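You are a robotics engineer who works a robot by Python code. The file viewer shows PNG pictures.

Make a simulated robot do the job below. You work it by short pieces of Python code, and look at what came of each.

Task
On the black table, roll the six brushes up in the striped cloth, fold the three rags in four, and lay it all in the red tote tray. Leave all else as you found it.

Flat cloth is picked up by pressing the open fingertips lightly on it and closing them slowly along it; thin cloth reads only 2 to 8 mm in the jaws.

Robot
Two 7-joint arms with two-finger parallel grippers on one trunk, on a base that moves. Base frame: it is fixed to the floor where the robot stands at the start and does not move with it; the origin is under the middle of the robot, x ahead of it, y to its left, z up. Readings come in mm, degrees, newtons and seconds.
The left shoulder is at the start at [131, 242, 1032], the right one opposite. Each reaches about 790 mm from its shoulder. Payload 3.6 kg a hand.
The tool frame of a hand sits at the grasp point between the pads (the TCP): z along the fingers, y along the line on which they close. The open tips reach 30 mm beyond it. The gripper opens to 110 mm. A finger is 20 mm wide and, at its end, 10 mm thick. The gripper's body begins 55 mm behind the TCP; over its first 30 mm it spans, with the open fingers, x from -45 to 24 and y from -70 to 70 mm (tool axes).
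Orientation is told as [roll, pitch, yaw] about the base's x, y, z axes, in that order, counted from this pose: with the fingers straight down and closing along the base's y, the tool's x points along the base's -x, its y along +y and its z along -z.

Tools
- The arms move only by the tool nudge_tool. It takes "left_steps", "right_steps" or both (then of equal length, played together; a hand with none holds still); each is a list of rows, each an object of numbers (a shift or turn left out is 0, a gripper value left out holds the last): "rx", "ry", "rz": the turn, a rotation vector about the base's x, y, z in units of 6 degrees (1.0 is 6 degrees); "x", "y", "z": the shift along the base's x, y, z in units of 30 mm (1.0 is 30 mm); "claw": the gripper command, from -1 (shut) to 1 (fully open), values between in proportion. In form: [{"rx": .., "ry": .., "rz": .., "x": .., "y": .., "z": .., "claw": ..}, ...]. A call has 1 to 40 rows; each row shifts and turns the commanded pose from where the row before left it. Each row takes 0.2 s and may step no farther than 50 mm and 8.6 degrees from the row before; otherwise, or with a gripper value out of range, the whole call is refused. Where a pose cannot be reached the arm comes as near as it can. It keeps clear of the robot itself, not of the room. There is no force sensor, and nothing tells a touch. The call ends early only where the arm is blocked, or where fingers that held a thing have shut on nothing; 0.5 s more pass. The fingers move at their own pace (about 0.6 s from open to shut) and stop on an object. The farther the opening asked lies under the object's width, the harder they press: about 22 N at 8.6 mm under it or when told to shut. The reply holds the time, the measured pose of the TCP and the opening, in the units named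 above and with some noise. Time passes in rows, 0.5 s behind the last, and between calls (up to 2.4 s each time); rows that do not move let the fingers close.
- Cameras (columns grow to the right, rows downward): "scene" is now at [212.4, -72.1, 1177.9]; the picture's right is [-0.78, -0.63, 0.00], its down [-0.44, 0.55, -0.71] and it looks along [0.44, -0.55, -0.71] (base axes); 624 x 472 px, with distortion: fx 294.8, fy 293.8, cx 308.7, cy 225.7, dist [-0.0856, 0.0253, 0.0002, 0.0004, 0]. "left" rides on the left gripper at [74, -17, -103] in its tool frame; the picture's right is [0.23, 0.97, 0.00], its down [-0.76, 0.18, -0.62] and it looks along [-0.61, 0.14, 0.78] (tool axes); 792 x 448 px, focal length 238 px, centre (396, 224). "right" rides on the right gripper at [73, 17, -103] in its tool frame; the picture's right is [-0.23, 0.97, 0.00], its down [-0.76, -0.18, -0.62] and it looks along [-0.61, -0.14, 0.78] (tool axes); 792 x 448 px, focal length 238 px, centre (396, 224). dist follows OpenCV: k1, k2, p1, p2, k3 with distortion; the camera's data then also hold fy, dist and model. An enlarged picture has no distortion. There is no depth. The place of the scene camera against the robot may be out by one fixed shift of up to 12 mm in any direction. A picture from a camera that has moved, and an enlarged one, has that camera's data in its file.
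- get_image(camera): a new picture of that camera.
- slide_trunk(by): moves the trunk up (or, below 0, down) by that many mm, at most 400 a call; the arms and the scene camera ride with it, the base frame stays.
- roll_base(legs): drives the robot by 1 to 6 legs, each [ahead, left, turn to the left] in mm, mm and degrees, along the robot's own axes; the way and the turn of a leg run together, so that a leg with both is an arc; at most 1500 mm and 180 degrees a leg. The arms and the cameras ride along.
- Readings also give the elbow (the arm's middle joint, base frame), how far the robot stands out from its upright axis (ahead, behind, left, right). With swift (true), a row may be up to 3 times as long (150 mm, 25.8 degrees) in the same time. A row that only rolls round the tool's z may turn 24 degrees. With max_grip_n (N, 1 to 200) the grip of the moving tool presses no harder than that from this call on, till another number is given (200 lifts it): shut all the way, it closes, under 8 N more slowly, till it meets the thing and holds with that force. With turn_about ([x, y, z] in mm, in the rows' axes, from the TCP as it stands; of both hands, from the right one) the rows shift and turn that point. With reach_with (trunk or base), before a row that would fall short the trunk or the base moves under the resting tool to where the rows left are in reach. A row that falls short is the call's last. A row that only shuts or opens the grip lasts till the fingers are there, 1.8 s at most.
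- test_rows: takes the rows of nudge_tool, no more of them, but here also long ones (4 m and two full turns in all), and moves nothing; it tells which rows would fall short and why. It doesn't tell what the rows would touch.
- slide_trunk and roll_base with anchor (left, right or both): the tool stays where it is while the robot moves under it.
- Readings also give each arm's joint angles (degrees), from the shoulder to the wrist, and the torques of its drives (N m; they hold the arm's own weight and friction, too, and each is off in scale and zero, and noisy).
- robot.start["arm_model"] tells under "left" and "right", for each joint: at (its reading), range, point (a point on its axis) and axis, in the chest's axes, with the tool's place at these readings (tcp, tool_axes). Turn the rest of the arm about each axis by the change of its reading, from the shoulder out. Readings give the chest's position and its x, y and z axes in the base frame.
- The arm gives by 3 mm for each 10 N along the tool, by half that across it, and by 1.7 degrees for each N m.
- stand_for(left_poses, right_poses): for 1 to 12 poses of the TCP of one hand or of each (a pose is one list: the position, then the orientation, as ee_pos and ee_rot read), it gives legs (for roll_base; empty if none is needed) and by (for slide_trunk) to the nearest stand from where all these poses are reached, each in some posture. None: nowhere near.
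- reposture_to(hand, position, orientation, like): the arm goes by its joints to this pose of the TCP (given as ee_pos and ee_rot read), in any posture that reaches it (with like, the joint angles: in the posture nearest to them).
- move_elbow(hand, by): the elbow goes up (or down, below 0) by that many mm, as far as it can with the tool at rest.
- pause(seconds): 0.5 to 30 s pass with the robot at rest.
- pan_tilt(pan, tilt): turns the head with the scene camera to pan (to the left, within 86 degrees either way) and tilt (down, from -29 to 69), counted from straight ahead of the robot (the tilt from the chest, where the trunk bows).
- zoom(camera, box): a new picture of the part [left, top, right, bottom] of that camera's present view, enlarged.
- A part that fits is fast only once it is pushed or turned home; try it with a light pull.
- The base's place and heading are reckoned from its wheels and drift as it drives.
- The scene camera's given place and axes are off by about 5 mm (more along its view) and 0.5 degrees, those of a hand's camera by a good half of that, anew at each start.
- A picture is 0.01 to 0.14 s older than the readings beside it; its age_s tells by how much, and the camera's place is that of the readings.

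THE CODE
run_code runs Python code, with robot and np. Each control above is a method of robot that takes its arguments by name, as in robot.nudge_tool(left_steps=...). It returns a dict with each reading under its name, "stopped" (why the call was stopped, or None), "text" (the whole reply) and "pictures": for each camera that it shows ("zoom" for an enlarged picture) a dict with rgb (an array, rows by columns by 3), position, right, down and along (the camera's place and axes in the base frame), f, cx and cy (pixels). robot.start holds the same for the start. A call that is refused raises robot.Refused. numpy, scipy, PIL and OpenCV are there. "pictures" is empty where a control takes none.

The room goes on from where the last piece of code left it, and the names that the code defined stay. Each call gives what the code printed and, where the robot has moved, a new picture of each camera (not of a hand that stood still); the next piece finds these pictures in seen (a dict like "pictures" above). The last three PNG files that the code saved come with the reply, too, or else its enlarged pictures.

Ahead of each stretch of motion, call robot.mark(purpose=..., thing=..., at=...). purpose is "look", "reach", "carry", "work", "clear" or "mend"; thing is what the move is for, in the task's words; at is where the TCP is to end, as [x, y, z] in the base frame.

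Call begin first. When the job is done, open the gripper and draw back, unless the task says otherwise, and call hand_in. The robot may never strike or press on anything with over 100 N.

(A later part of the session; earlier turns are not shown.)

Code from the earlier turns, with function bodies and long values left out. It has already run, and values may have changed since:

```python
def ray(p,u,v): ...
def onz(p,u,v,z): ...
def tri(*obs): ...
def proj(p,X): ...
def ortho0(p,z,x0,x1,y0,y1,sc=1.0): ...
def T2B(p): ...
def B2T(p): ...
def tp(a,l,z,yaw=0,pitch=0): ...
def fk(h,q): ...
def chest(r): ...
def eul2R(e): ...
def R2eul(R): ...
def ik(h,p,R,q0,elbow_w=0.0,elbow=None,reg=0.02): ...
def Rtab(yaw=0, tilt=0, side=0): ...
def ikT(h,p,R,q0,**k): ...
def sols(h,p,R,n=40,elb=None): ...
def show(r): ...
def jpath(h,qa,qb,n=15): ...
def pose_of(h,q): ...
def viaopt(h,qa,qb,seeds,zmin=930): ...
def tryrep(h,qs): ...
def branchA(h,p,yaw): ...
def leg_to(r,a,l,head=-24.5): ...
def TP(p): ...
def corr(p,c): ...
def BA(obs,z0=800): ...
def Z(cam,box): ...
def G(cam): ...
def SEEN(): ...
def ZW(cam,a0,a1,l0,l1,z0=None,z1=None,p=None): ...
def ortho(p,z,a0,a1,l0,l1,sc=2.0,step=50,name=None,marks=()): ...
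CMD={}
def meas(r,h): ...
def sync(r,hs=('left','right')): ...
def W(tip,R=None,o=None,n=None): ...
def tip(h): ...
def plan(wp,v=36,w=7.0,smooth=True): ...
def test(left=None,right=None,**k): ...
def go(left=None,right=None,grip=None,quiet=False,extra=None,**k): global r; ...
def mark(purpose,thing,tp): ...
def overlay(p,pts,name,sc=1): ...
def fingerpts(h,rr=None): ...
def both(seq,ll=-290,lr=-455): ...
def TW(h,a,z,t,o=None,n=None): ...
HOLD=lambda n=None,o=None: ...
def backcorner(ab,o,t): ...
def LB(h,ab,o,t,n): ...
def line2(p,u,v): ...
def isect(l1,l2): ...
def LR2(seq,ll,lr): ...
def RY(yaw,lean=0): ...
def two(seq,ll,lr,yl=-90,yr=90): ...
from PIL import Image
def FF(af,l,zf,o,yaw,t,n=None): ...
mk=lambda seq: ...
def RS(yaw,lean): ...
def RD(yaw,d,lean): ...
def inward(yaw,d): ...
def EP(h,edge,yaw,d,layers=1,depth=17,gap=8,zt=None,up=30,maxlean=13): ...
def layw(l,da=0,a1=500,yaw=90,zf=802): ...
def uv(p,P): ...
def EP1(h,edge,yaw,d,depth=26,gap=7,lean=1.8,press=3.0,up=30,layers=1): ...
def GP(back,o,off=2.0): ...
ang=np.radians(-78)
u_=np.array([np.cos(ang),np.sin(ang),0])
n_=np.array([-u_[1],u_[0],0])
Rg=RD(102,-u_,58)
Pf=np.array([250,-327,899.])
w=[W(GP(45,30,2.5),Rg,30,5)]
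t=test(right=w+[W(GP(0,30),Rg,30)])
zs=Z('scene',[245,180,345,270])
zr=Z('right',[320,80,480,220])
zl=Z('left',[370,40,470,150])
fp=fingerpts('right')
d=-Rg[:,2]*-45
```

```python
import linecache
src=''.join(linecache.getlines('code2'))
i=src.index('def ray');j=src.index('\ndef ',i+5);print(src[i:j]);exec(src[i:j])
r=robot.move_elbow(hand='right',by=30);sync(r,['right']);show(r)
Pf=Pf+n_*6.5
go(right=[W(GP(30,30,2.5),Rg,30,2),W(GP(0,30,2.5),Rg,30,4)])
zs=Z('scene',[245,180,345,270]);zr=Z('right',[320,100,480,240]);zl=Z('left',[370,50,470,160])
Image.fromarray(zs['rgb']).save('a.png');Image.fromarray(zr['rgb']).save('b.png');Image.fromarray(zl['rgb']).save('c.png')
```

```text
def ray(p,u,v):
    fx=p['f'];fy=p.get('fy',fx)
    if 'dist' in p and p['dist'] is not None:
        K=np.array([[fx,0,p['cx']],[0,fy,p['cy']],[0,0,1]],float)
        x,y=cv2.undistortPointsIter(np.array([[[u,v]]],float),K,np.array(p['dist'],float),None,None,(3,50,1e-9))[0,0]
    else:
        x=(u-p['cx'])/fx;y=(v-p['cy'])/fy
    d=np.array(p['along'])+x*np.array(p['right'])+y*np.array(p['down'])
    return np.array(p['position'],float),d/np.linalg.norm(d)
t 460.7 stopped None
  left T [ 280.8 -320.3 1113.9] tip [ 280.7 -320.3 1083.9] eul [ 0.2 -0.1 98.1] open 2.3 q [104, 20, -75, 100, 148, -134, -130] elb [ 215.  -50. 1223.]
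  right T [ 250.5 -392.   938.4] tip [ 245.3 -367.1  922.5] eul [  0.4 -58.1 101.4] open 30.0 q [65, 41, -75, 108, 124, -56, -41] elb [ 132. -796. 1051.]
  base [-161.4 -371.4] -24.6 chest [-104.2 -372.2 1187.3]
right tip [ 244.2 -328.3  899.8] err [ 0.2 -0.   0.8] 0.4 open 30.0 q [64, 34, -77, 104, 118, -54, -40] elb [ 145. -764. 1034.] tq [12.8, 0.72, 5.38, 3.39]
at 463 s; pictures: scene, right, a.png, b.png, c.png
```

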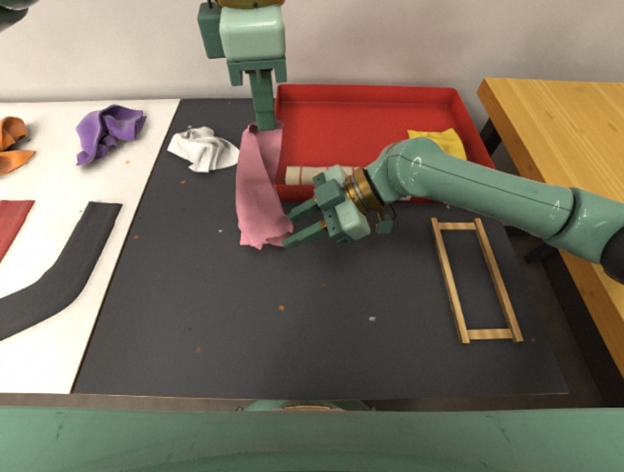

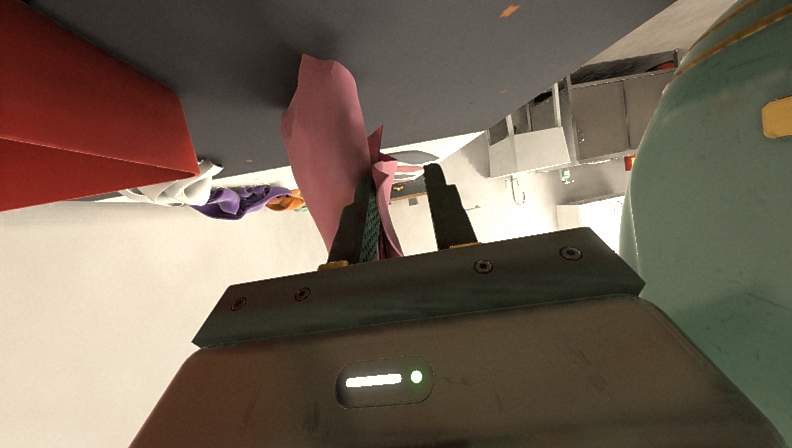

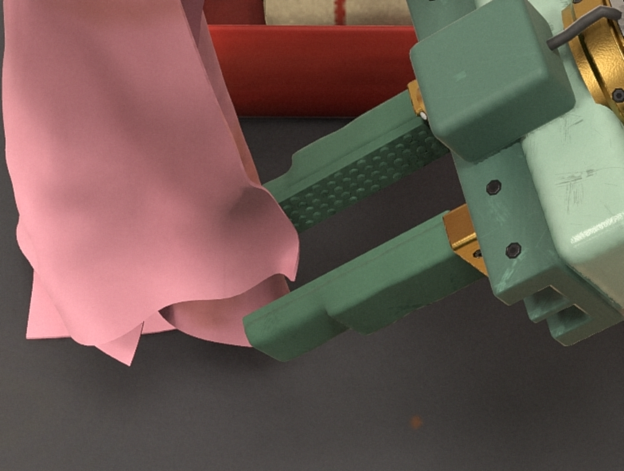

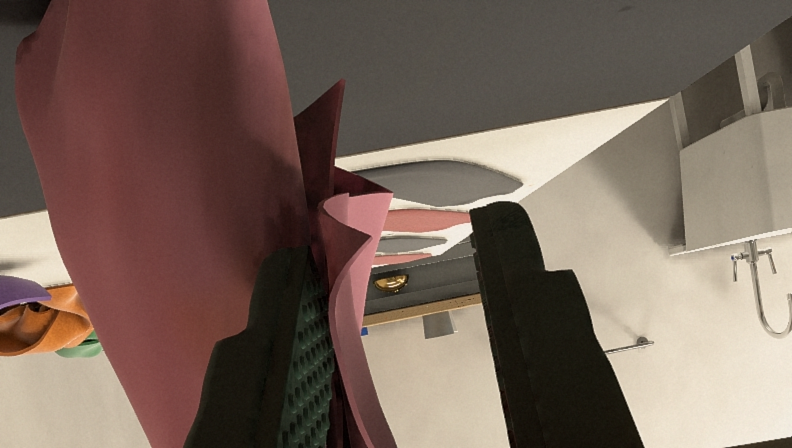

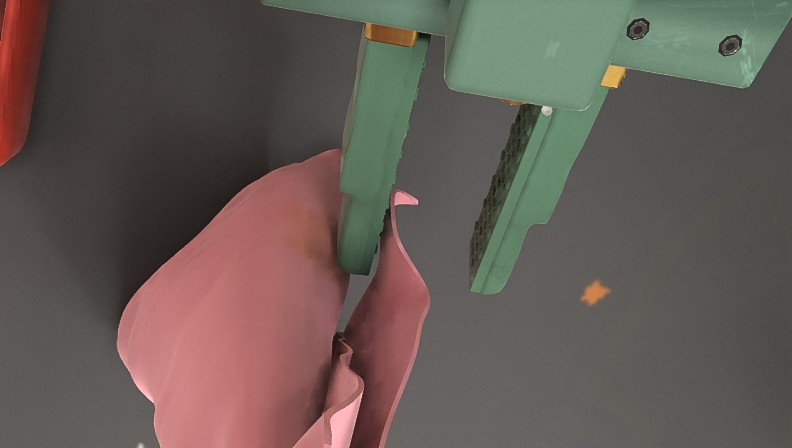

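```python
go(right=[W(GP(0,0,0),Rg,0,6),HOLD(2,0)],smooth=False)
zr=Z('right',[340,120,460,220]);Image.fromarray(zr['rgb']).save('b.png')
assert 1.2<r['right_opening']<3.2
L=[W([283,-265,1086],Rtab(-215),0),W([288,-222,1084],Rtab(-165),0),W([295,-196,1080],Rtab(-120),0),W([300,-190,1075],Rtab(-90),0)]
R=[W([256,-345,915],RD(100,[-0.17,0.98],50),0),W([262,-372,955],RD(97,[-0.1,1],35),0),W([282,-395,1020],RD(93,[0,1],15),0),W([300,-403,1078],Rtab(90),0)]
t=test(left=L,right=R);assert 'every row' in t
mark('work','pink rag',[300,-403,1078])
go(left=L[:2],right=R[:2]);go(left=L[2:],right=R[2:])
zs=Z('scene',[130,60,410,300]);Image.fromarray(zs['rgb']).save('a.png')
```

```text
right tip [ 256.3 -325.9  899.6] err [ 0.1 -0.2  0.6] 0.3 open 1.9 q [64, 32, -76, 100, 120, -56, -41] elb [ 149. -758. 1033.] tq [12.92, 0.37, 5.23, 3.48]
27 rows: every row is in reach
left tip [ 288.5 -222.2 1084.1] err [ 0.5 -0.1  0.1] 0.2 open 2.3 q [121, 38, -96, 108, 146, -112, -59] elb [ 160.   38. 1285.] tq [13.18, -1.61, 6.72, -2.14]
right tip [ 261.8 -372.4  956. ] err [-0.  -0.4  1. ] 0.5 open 1.9 q [88, 36, -87, 112, 113, -68, -6] elb [ 181. -771. 1138.] tq [13.45, 0.17, 5.47, 1.06]
left tip [ 300.8 -190.2 1074.7] err [ 0.8 -0.2 -0.3] 0.2 open 2.3 q [132, 39, -113, 107, 145, -99, 1] elb [ 135.   46. 1320.] tq [12.03, -1.52, 6.78, -2.31]
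right tip [ 299.3 -403.6 1078.9] err [-0.5 -0.6  0.9] 0.6 open 1.9 q [122, 16, -99, 94, 146, -106, 18] elb [ 199. -674. 1303.] tq [14.54, 0.93, 5.19, -1.78]
at 471 s; pictures: scene, right, left, b.png, a.png
```

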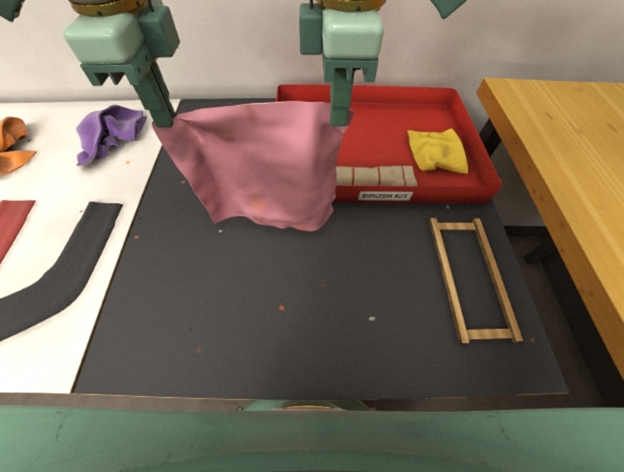

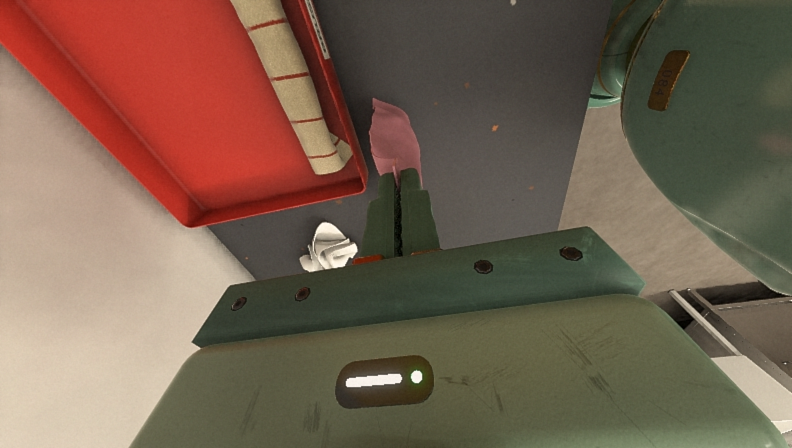

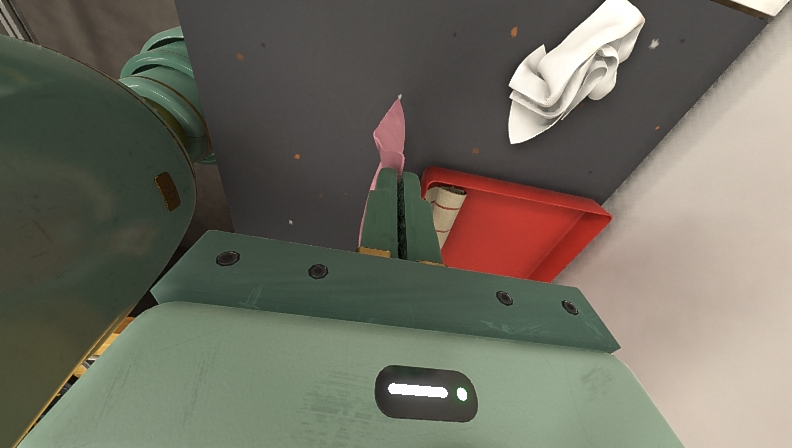

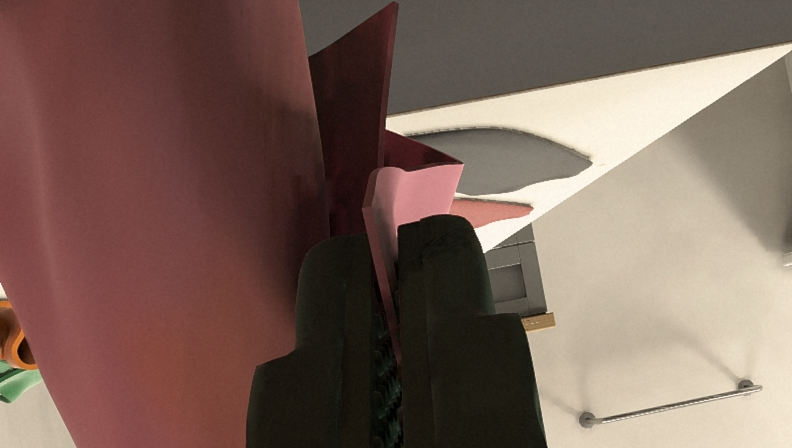

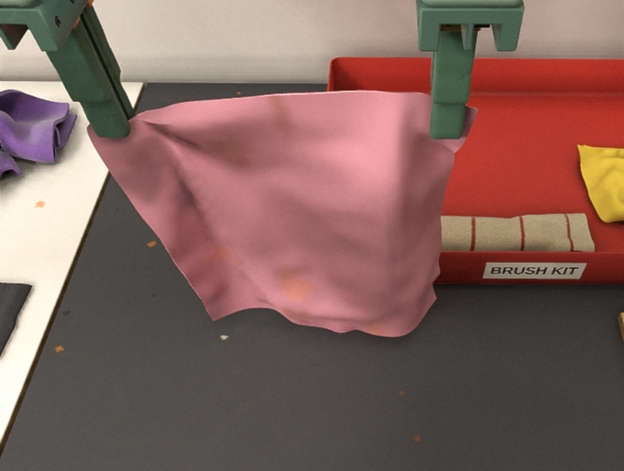

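```python
z1=Z('scene',[135,85,235,160]);z2=Z('scene',[285,80,375,150])
zl=Z('left',[340,80,460,220]);zr=Z('right',[340,80,460,220])
im=Image.new('RGB',(1248,471));im.paste(Image.fromarray(z1['rgb']),(0,0));im.paste(Image.fromarray(z2['rgb']),(624,0));im.save('a.png')
Image.fromarray(zl['rgb']).save('b.png');Image.fromarray(zr['rgb']).save('c.png')
print(proj(z1,np.array([300.8,-190.2,1074.7])),proj(z2,np.array([299.3,-403.6,1078.9])))
```

```text
[212.2 230.8] [350.6 263.3]
at 472 s; pictures: a.png, b.png, c.png
```

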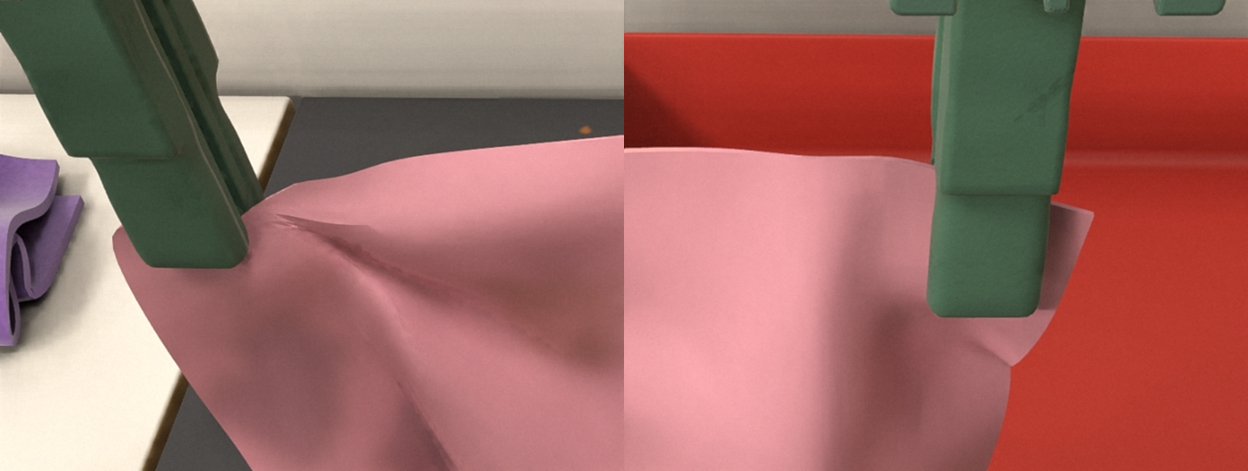

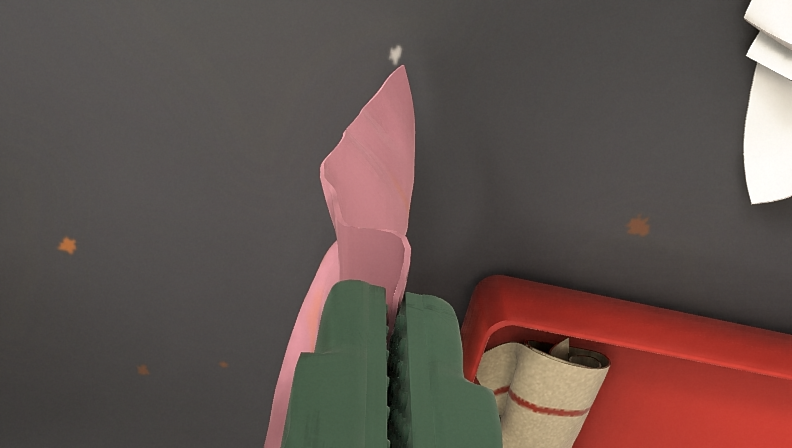

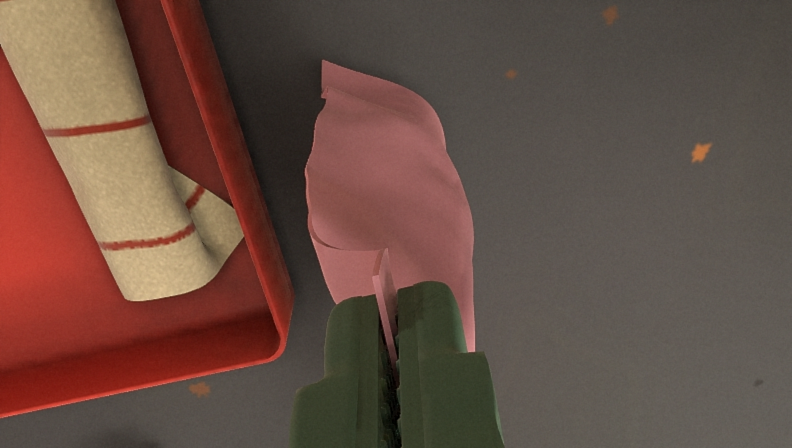

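```python
ll,lr=-184,-411
seq=[(312,1085,-22,3),(322,1066,-25,2),(316,1036,-25,2),(258,1020,-20,2),(190,965,-8,3),(132,900,0,3)]
L=[W([a,ll,z],Rtab(-90,t),0,n) for a,z,t,n in seq]
R=[W([a,lr,z-4],Rtab(90,t,-13),0,n) for a,z,t,n in seq]
t=test(left=L,right=R);assert 'every row' in t
mark('work','pink rag',[132,-184,900])
go(left=L[:1],right=R[:1])
zs=Z('scene',[130,60,410,300]);Image.fromarray(zs['rgb']).save('a.png')
zl=Z('left',[300,40,480,220]);zr=Z('right',[320,40,500,220])
Image.fromarray(zl['rgb']).save('b.png');Image.fromarray(zr['rgb']).save('c.png')
```

```text
16 rows: left hand would fall short: row 15, 16 (row 15: joint 4 at its end (1 is at the shoulder); short by 28.0 mm and 2.0 degrees; the last pose is in reach with the trunk moved by 50.0 mm; with reach_with the robot looks for a place from which the rows are in reach)
Traceback (most recent call last):
  File "code181", line 5, in <module>
    t=test(left=L,right=R);assert 'every row' in t
                                  ^^^^^^^^^^^^^^^^
AssertionError
at 472 s; pictures: scene
```

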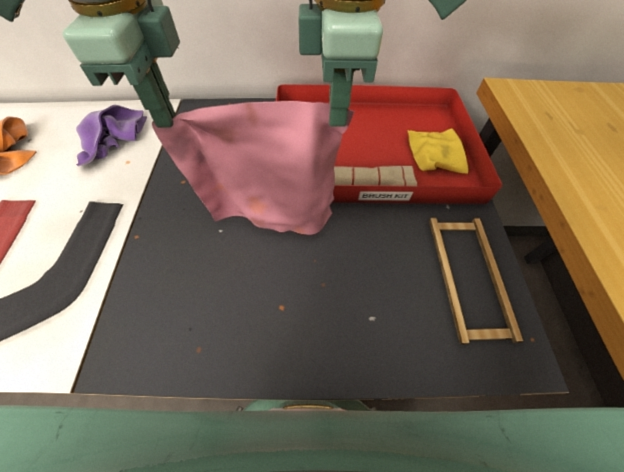

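```python
ll,lr=-200,-427
seq=[(312,1085,-22,3),(322,1066,-25,2),(316,1036,-25,2),(258,1020,-17,2),(192,965,0,3),(138,900,12,3)]
L=[W([a,ll,z],Rtab(-90,t),0,n) for a,z,t,n in seq]
R=[W([a,lr,z-4],Rtab(90,t,-13),0,n) for a,z,t,n in seq]
t=test(left=L,right=R);assert 'every row' in t
mark('work','pink rag',[138,-200,900])
go(left=L[:1],right=R[:1])
zs=Z('scene',[130,60,410,300]);Image.fromarray(zs['rgb']).save('a.png')
zl=Z('left',[300,40,480,220]);zr=Z('right',[320,40,500,220])
Image.fromarray(zl['rgb']).save('b.png');Image.fromarray(zr['rgb']).save('c.png')
```

```text
16 rows: every row is in reach
left tip [ 311.8 -200.8 1085.6] err [-0.2 -0.7  0.6] 0.1 open 2.3 q [136, 43, -112, 123, 119, -88, 13] elb [ 116.   64. 1327.] tq [10.86, -2.39, 5.78, -3.16]
right tip [ 311.5 -427.  1081.6] err [-0.4 -0.1  0.7] 0.5 open 1.9 q [129, 14, -105, 108, 128, -106, 30] elb [ 184. -662. 1338.] tq [13.05, 1.85, 4.57, -2.69]
at 474 s; pictures: scene, right, left, a.png, b.png, c.png
```

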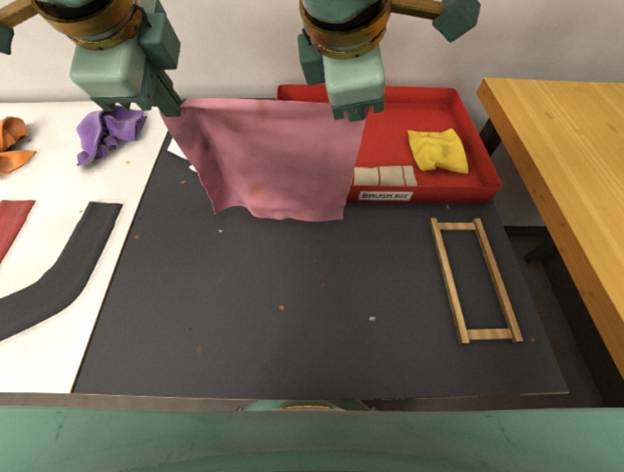

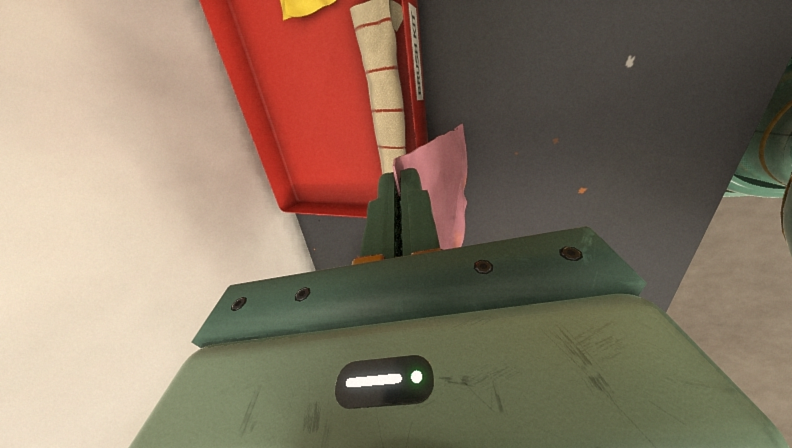

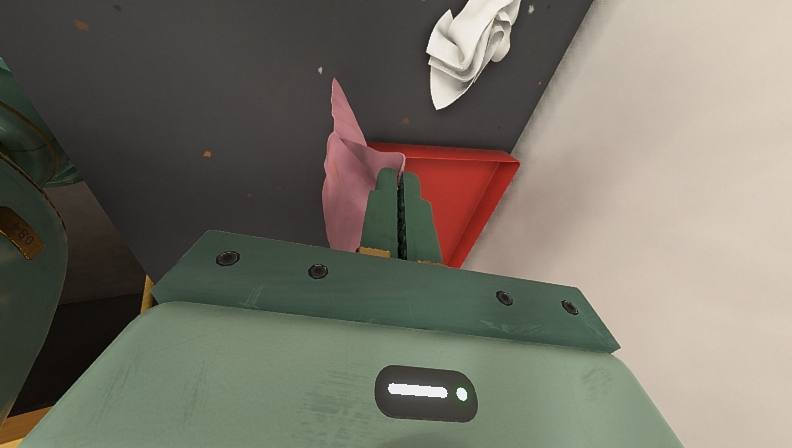

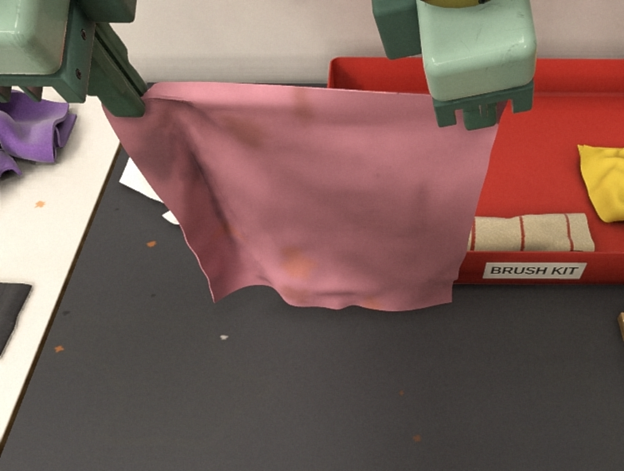

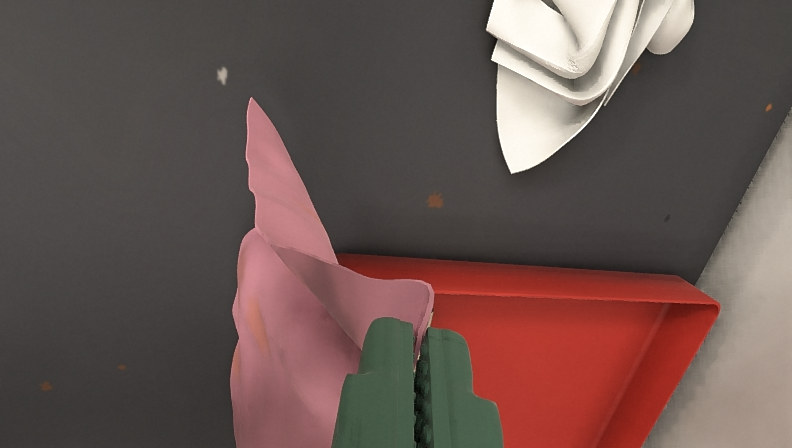

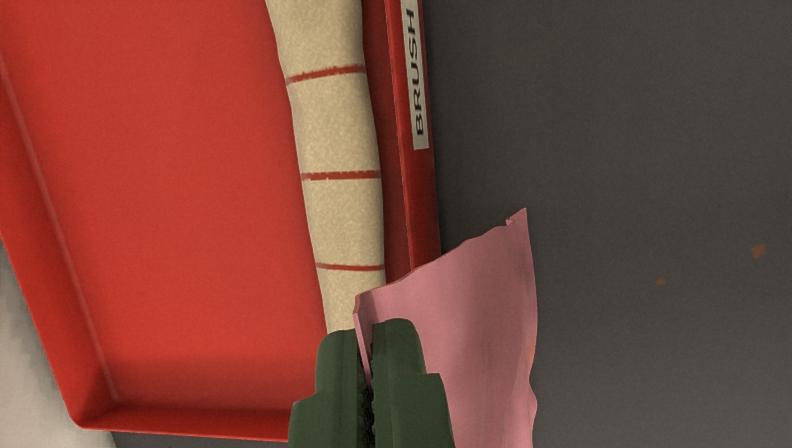

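```python
D_=tri((zs,214,302),(zl,251,98));C_=tri((zs,451,302),(zr,526,208));print(D_,C_)
zb=(D_[0][2]+C_[0][2])/2;dz=(zb-798)   # drop until touch
zt=1085-dz;print('touch at',zt)
seq=[(324,zt+14,-25,2),(317,zt-10,-25,2),(258,zt-26,-17,2),(192,zt-80,0,3),(140,900,12,3)]
L=[W([a,ll,z],Rtab(-90,t),0,n) for a,z,t,n in seq]
R=[W([a,lr,z-4],Rtab(90,t,-13),0,n) for a,z,t,n in seq]
t=test(left=L,right=R)
```

```text
(array([ 316. , -189.7,  848.5]), [0.7, 0.7]) (array([ 313.3, -434.5,  854.8]), [2.9, 2.9])
touch at 1031.3894835132915
12 rows: every row is in reach
at 474 s; pictures: scene
```

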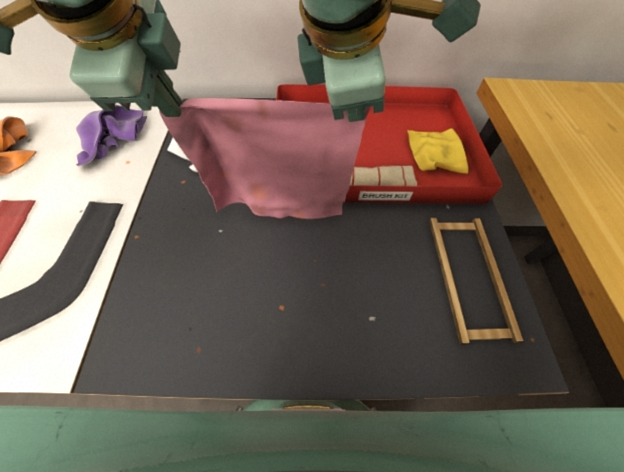

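```python
seq=[(336,zt+12,-25,3),(330,zt-10,-25,2),(270,zt-25,-17,2),(203,zt-80,0,3),(146,895,12,3)]
L=[W([a,ll,z],Rtab(-90,t),0,n) for a,z,t,n in seq]
R=[W([a,lr,z-4],Rtab(90,t,-13),0,n) for a,z,t,n in seq]
t=test(left=L,right=R);assert 'every row' in t
go(left=L,right=R)
zs=Z('scene',[170,170,410,350]);ortho(zs,800,100,400,-520,-120,sc=2.4,name='a.png')
zl=Z('left',[300,40,600,260]);zr=Z('right',[200,40,500,260])
Image.fromarray(zl['rgb']).save('b.png');Image.fromarray(zr['rgb']).save('c.png')
```

```text
13 rows: every row is in reach
left tip [ 145.5 -200.3  894.8] err [-0.7 -0.2 -0.1] 0.4 open 2.3 q [113, 42, -124, 133, 117, -78, 16] elb [ 158.   60. 1234.] tq [10.98, -0.5, 5.25, 0.55]
right tip [ 145.2 -427.   892.4] err [-0.5 -0.   1.3] 0.5 open 1.9 q [106, 10, -114, 115, 131, -91, 37] elb [ 225. -643. 1218.] tq [12.27, 0.24, 4.72, 0.29]
at 478 s; pictures: scene, right, left, a.png, b.png, c.png
```

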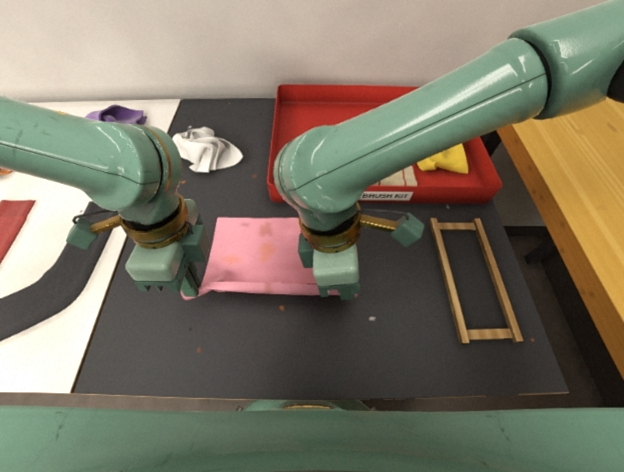

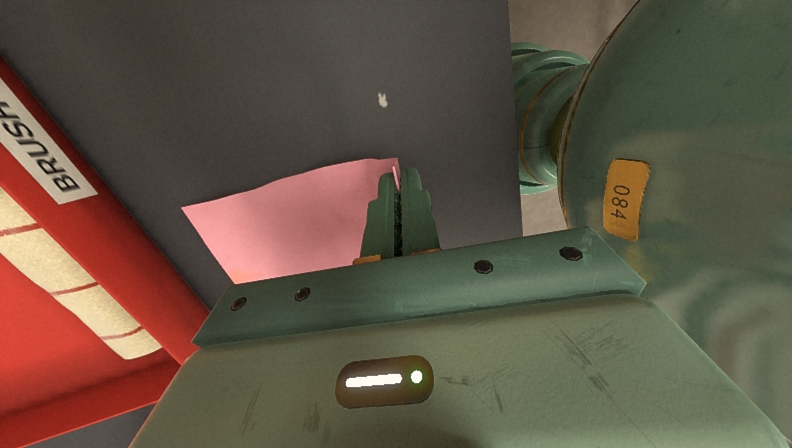

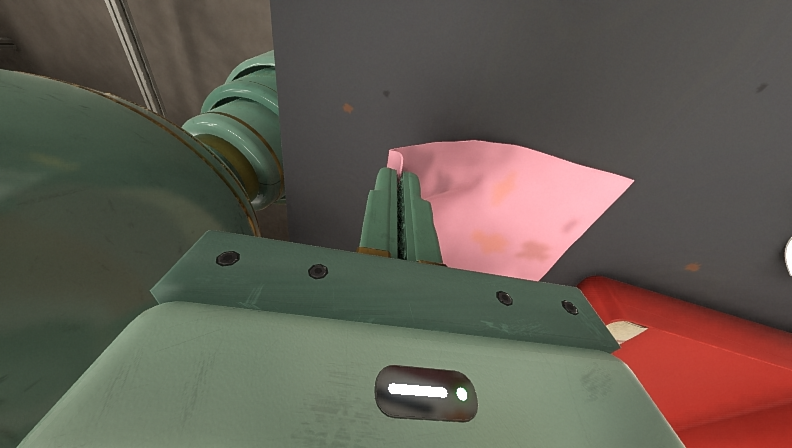

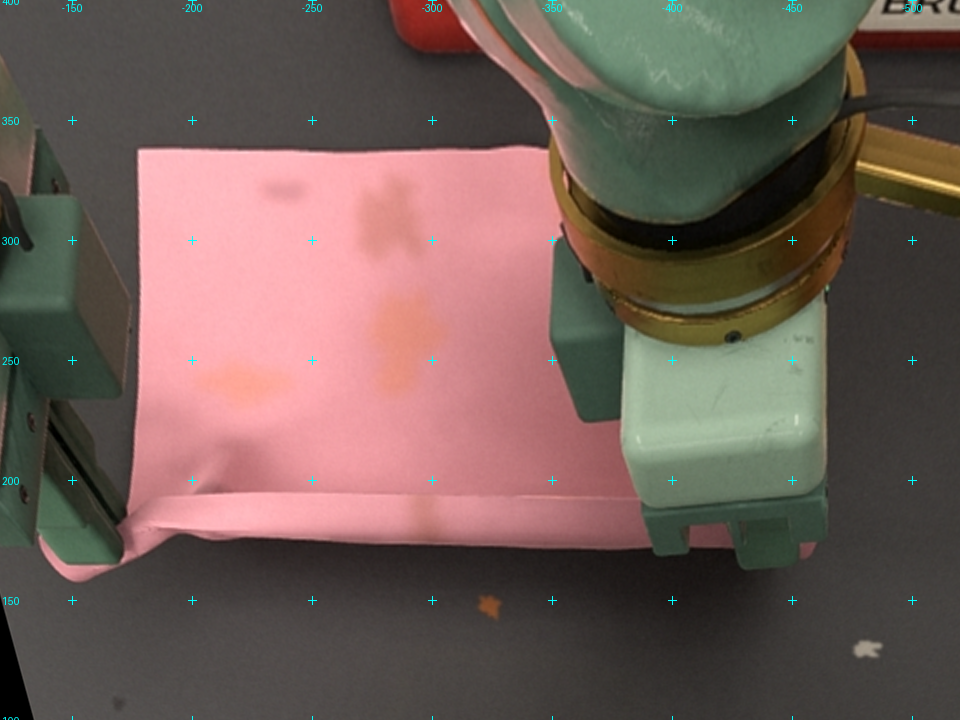

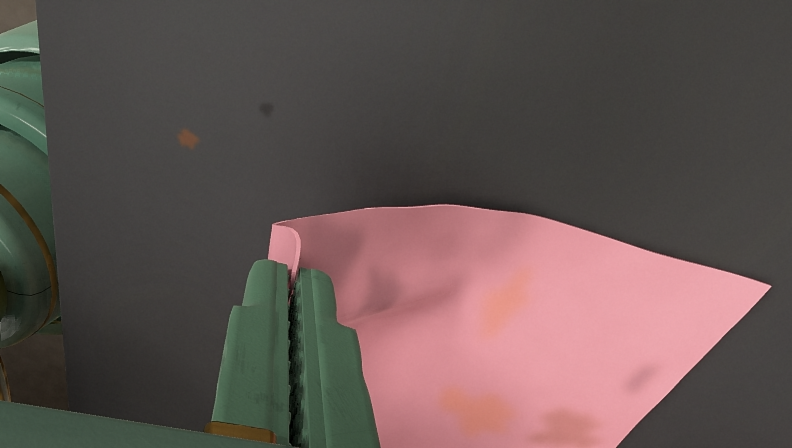

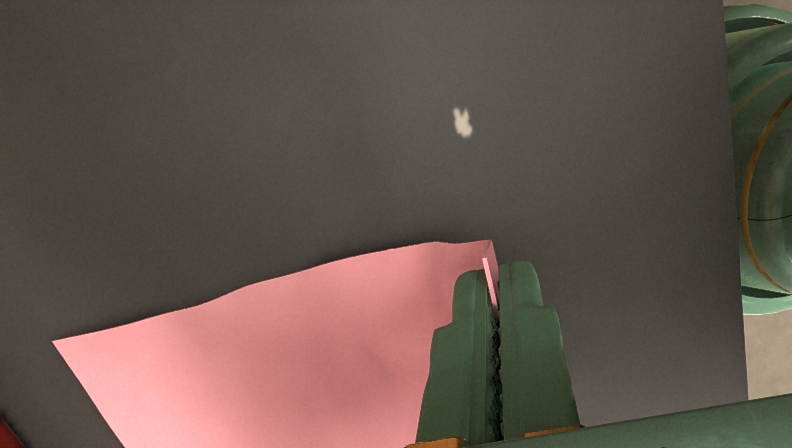

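```python
cl=onz(zl,771,287,799);cr=onz(zr,52,341,802);print(cl,cr)
seq=[(205,905,12,2),(268,882,14,2),(308,838,16,2)]
L=[W([a,cl[1]-17 if i else -198,z],Rtab(-90,t),0,n) for i,(a,z,t,n) in enumerate(seq)]
R=[W([a,L[i]['tip'][1]-227,z+1],Rtab(90,t,[-11,-8,-5][i]),0,n) for i,(a,z,t,n) in enumerate(seq)]
print([w['tip'] for w in L+R])
t=test(left=L,right=R);assert 'every row' in t
mark('work','pink rag',L[-1]['tip'])
go(left=L,right=R)
zs=Z('scene',[170,150,410,330]);ortho(zs,800,140,400,-520,-120,sc=2.4,name='a.png')
zl=Z('left',[290,70,500,240]);zr=Z('right',[300,70,510,240])
Image.fromarray(zl['rgb']).save('b.png');Image.fromarray(zr['rgb']).save('c.png')
```

```text
[ 340.3 -177.8  799. ] [ 338.  -445.3  802. ]
[array([ 205., -198.,  905.]), array([ 268. , -194.8,  882. ]), array([ 308. , -194.8,  838. ]), array([ 205., -425.,  906.]), array([ 268. , -421.8,  883. ]), array([ 308. , -421.8,  839. ])]
6 rows: every row is in reach
left tip [ 308.4 -195.7  838.2] err [ 0.4 -0.7  0.2] 0.2 open 2.3 q [100, 30, -117, 86, 132, -86, -14] elb [ 198.    1. 1178.] tq [15.39, 0.64, 5.46, -0.6]
right tip [ 307.4 -421.7  839.6] err [-0.4  0.1  0.6] 0.7 open 1.9 q [93, 9, -108, 72, 133, -99, 2] elb [ 225. -635. 1147.] tq [16.49, 0.92, 4.33, 0.05]
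at 479 s; pictures: scene, right, left, a.png, b.png, c.png
```

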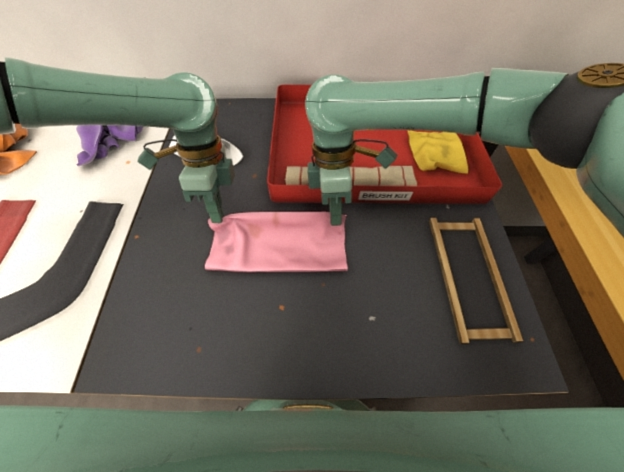

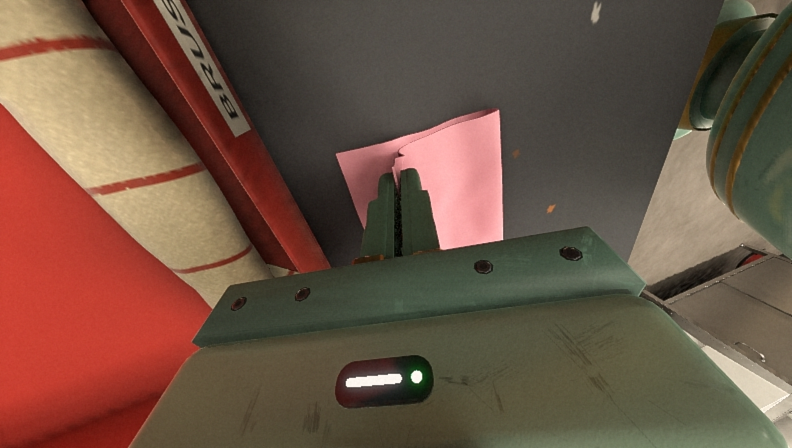

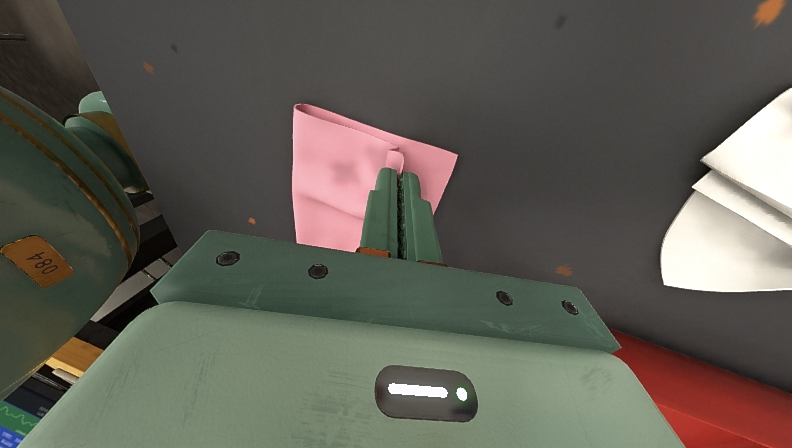

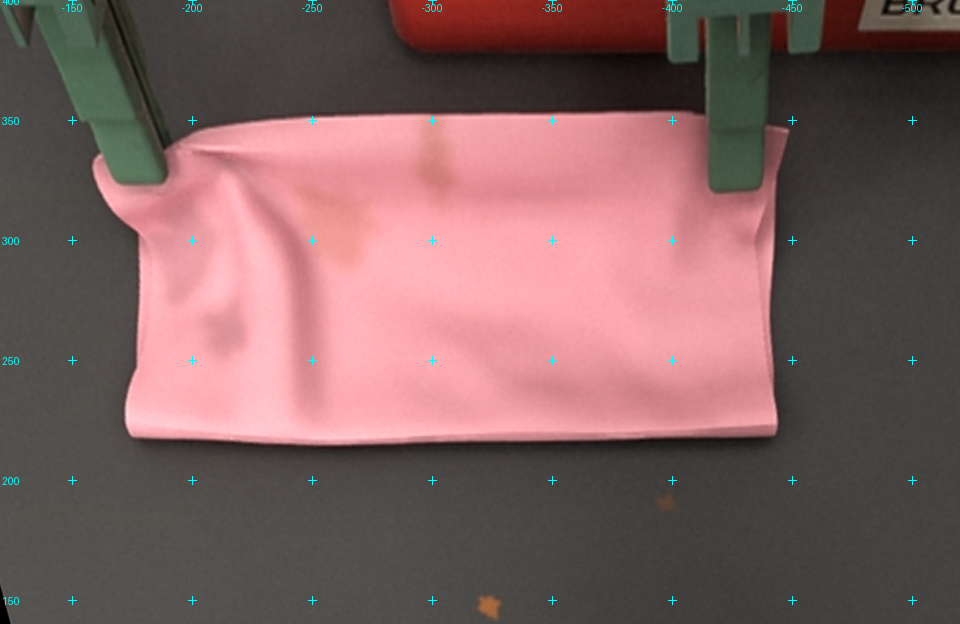

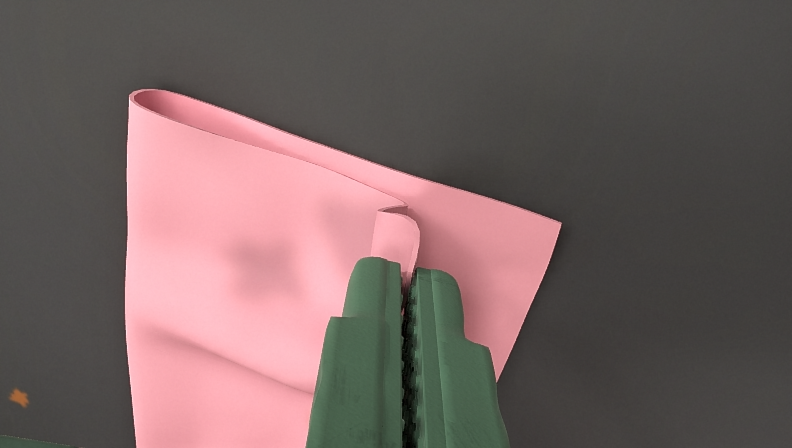

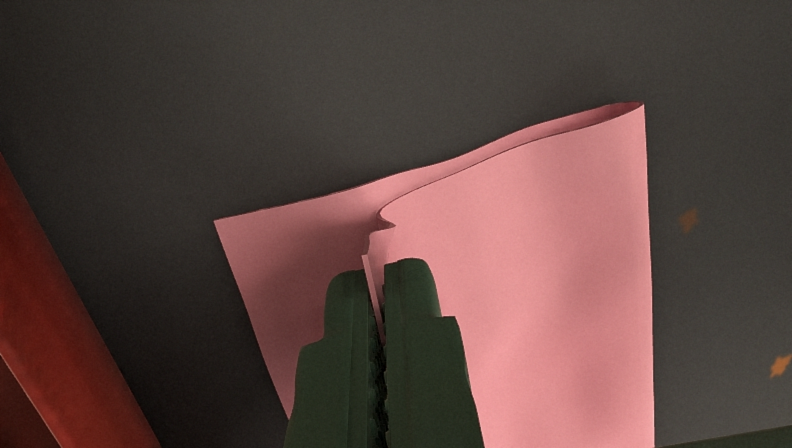

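```python
seq=[(326,822,15,2),(328,809,15,2),(317,806.5,15,2)]
L=[W([a,-195,z],Rtab(-90,t),0,n) for a,z,t,n in seq]
R=[W([a-1,-423,z+3],Rtab(90,t,-4),0,n) for a,z,t,n in seq]
t=test(left=L,right=R);assert 'every row' in t
go(left=L,right=R)
zs=Z('scene',[170,150,410,330]);ortho(zs,800,140,400,-520,-120,sc=2.4,name='a.png')
zl=Z('left',[270,80,480,240]);zr=Z('right',[320,80,530,240])
Image.fromarray(zl['rgb']).save('b.png');Image.fromarray(zr['rgb']).save('c.png')
```

```text
6 rows: every row is in reach
left tip [ 317.1 -195.6  806. ] err [ 0.1 -0.5 -0.5] 0.3 open 2.3 q [96, 28, -118, 82, 129, -83, -18] elb [ 203.   -8. 1160.] tq [15.37, 1.08, 5.09, -0.98]
right tip [ 315.5 -422.6  810.2] err [-0.4  0.3  0.7] 0.5 open 1.9 q [89, 8, -107, 69, 129, -96, -2] elb [ 222. -633. 1125.] tq [15.83, 0.75, 4.09, -0.34]
at 481 s; pictures: scene, right, left, a.png, b.png, c.png
```

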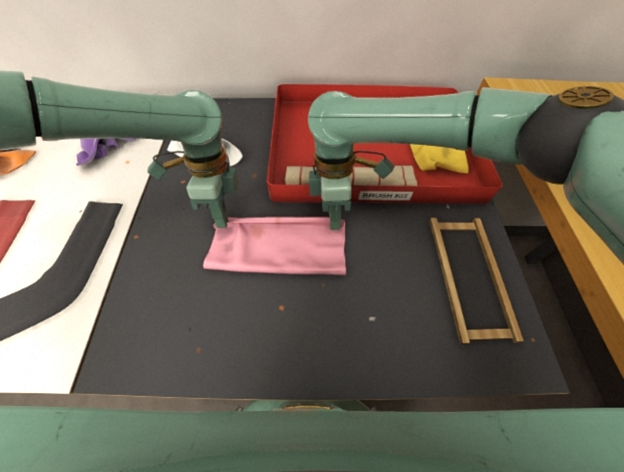

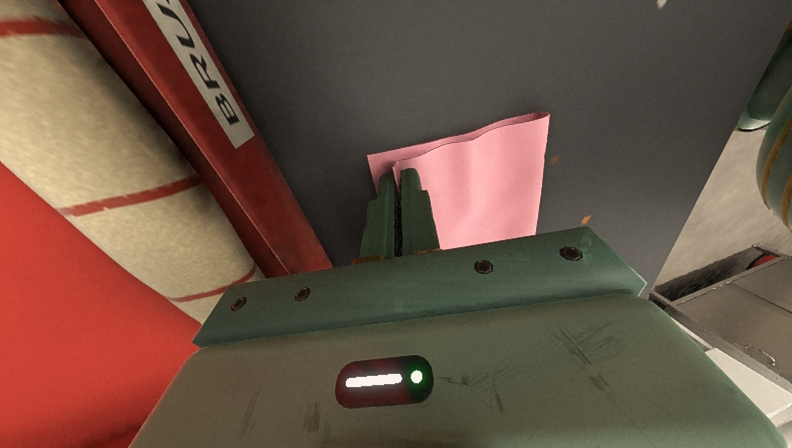

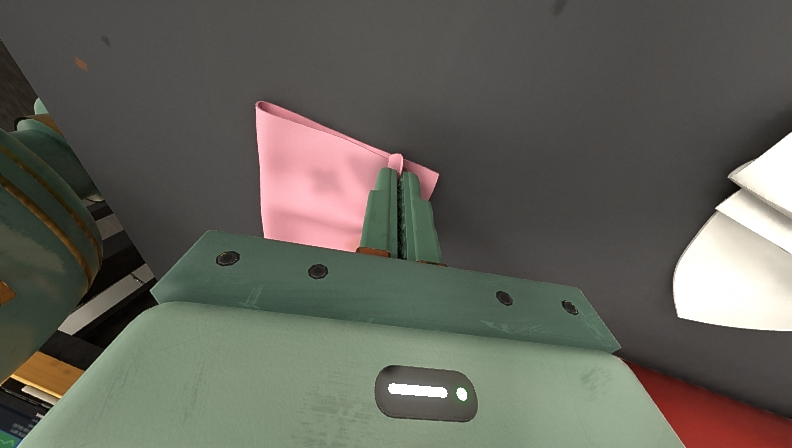

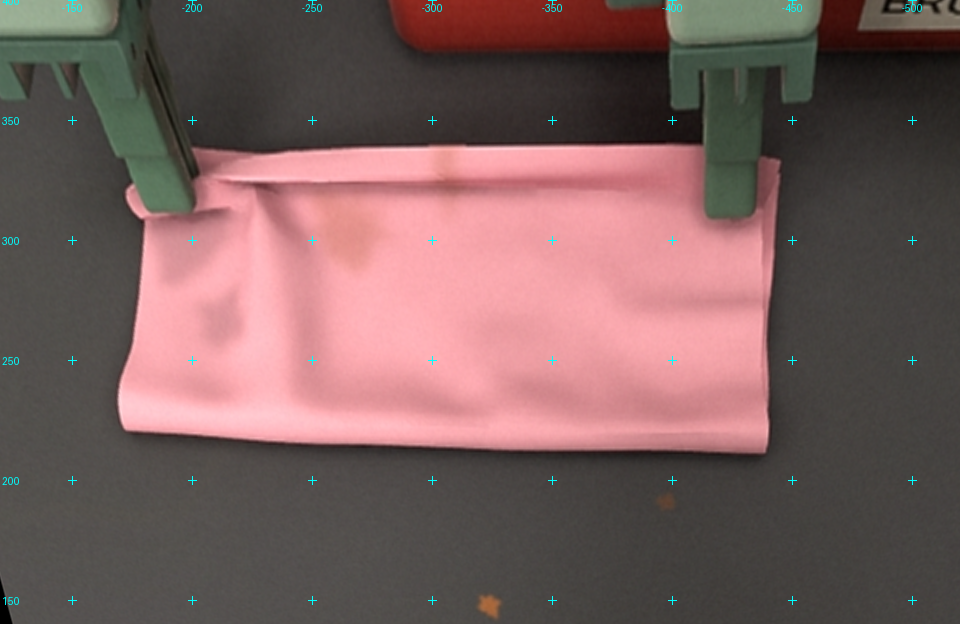

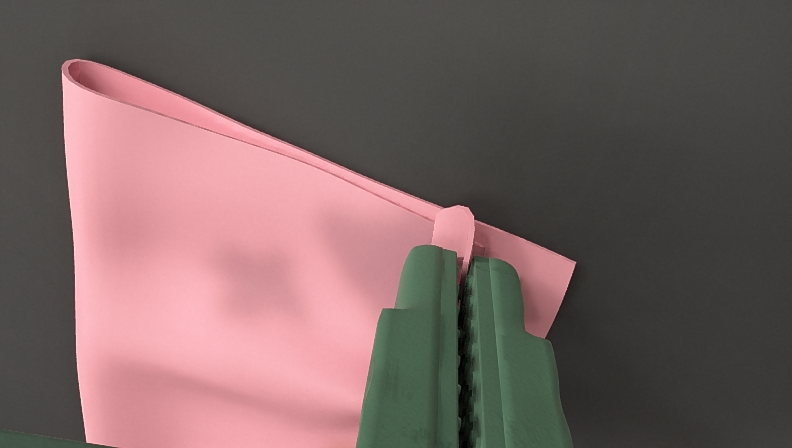

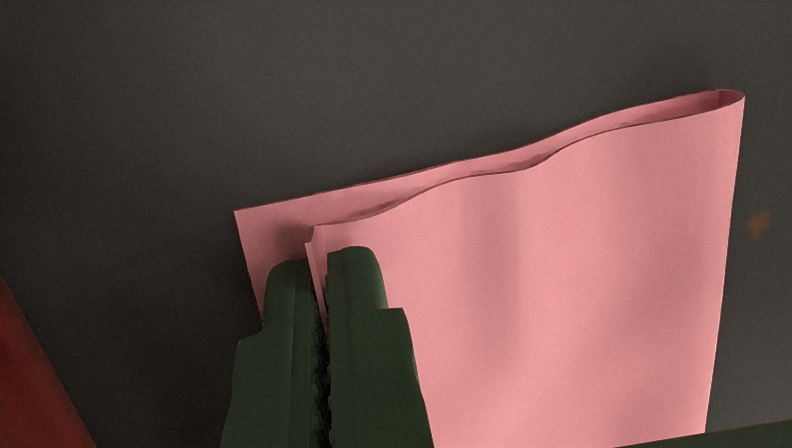

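```python
CMD['left'][2]=2.3;CMD['right'][2]=2
mark('clear','pink rag',[320,-195,855])
go(left=[W([331,-195,808],Rtab(-90,4),32,4),W([322,-195,858],Rtab(-90,0),None,2)],right=[W([330,-423,813],Rtab(90,4,-2),32,4),W([318,-430,868],Rtab(90,0),None,2)])
zs=Z('scene',[170,150,410,330]);ortho(zs,801,140,400,-520,-120,sc=2.4,name='a.png')
zl=Z('left',[260,70,470,230]);zr=Z('right',[330,60,540,220])
Image.fromarray(zl['rgb']).save('b.png');Image.fromarray(zr['rgb']).save('c.png')
```

```text
left tip [ 321.9 -194.7  857.8] err [-0.2  0.3 -0.2] 0.2 open 31.5 q [105, 35, -119, 102, 112, -76, -4] elb [ 184.   28. 1203.] tq [14.4, -0.35, 6.68, -0.56]
right tip [ 317.6 -429.6  869. ] err [-0.3  0.3  1. ] 0.3 open 31.9 q [98, 19, -106, 94, 114, -87, 10] elb [ 218. -689. 1172.] tq [14.66, -0.12, 5.38, -0.01]
at 483 s; pictures: scene, right, left, a.png, b.png, c.png
```

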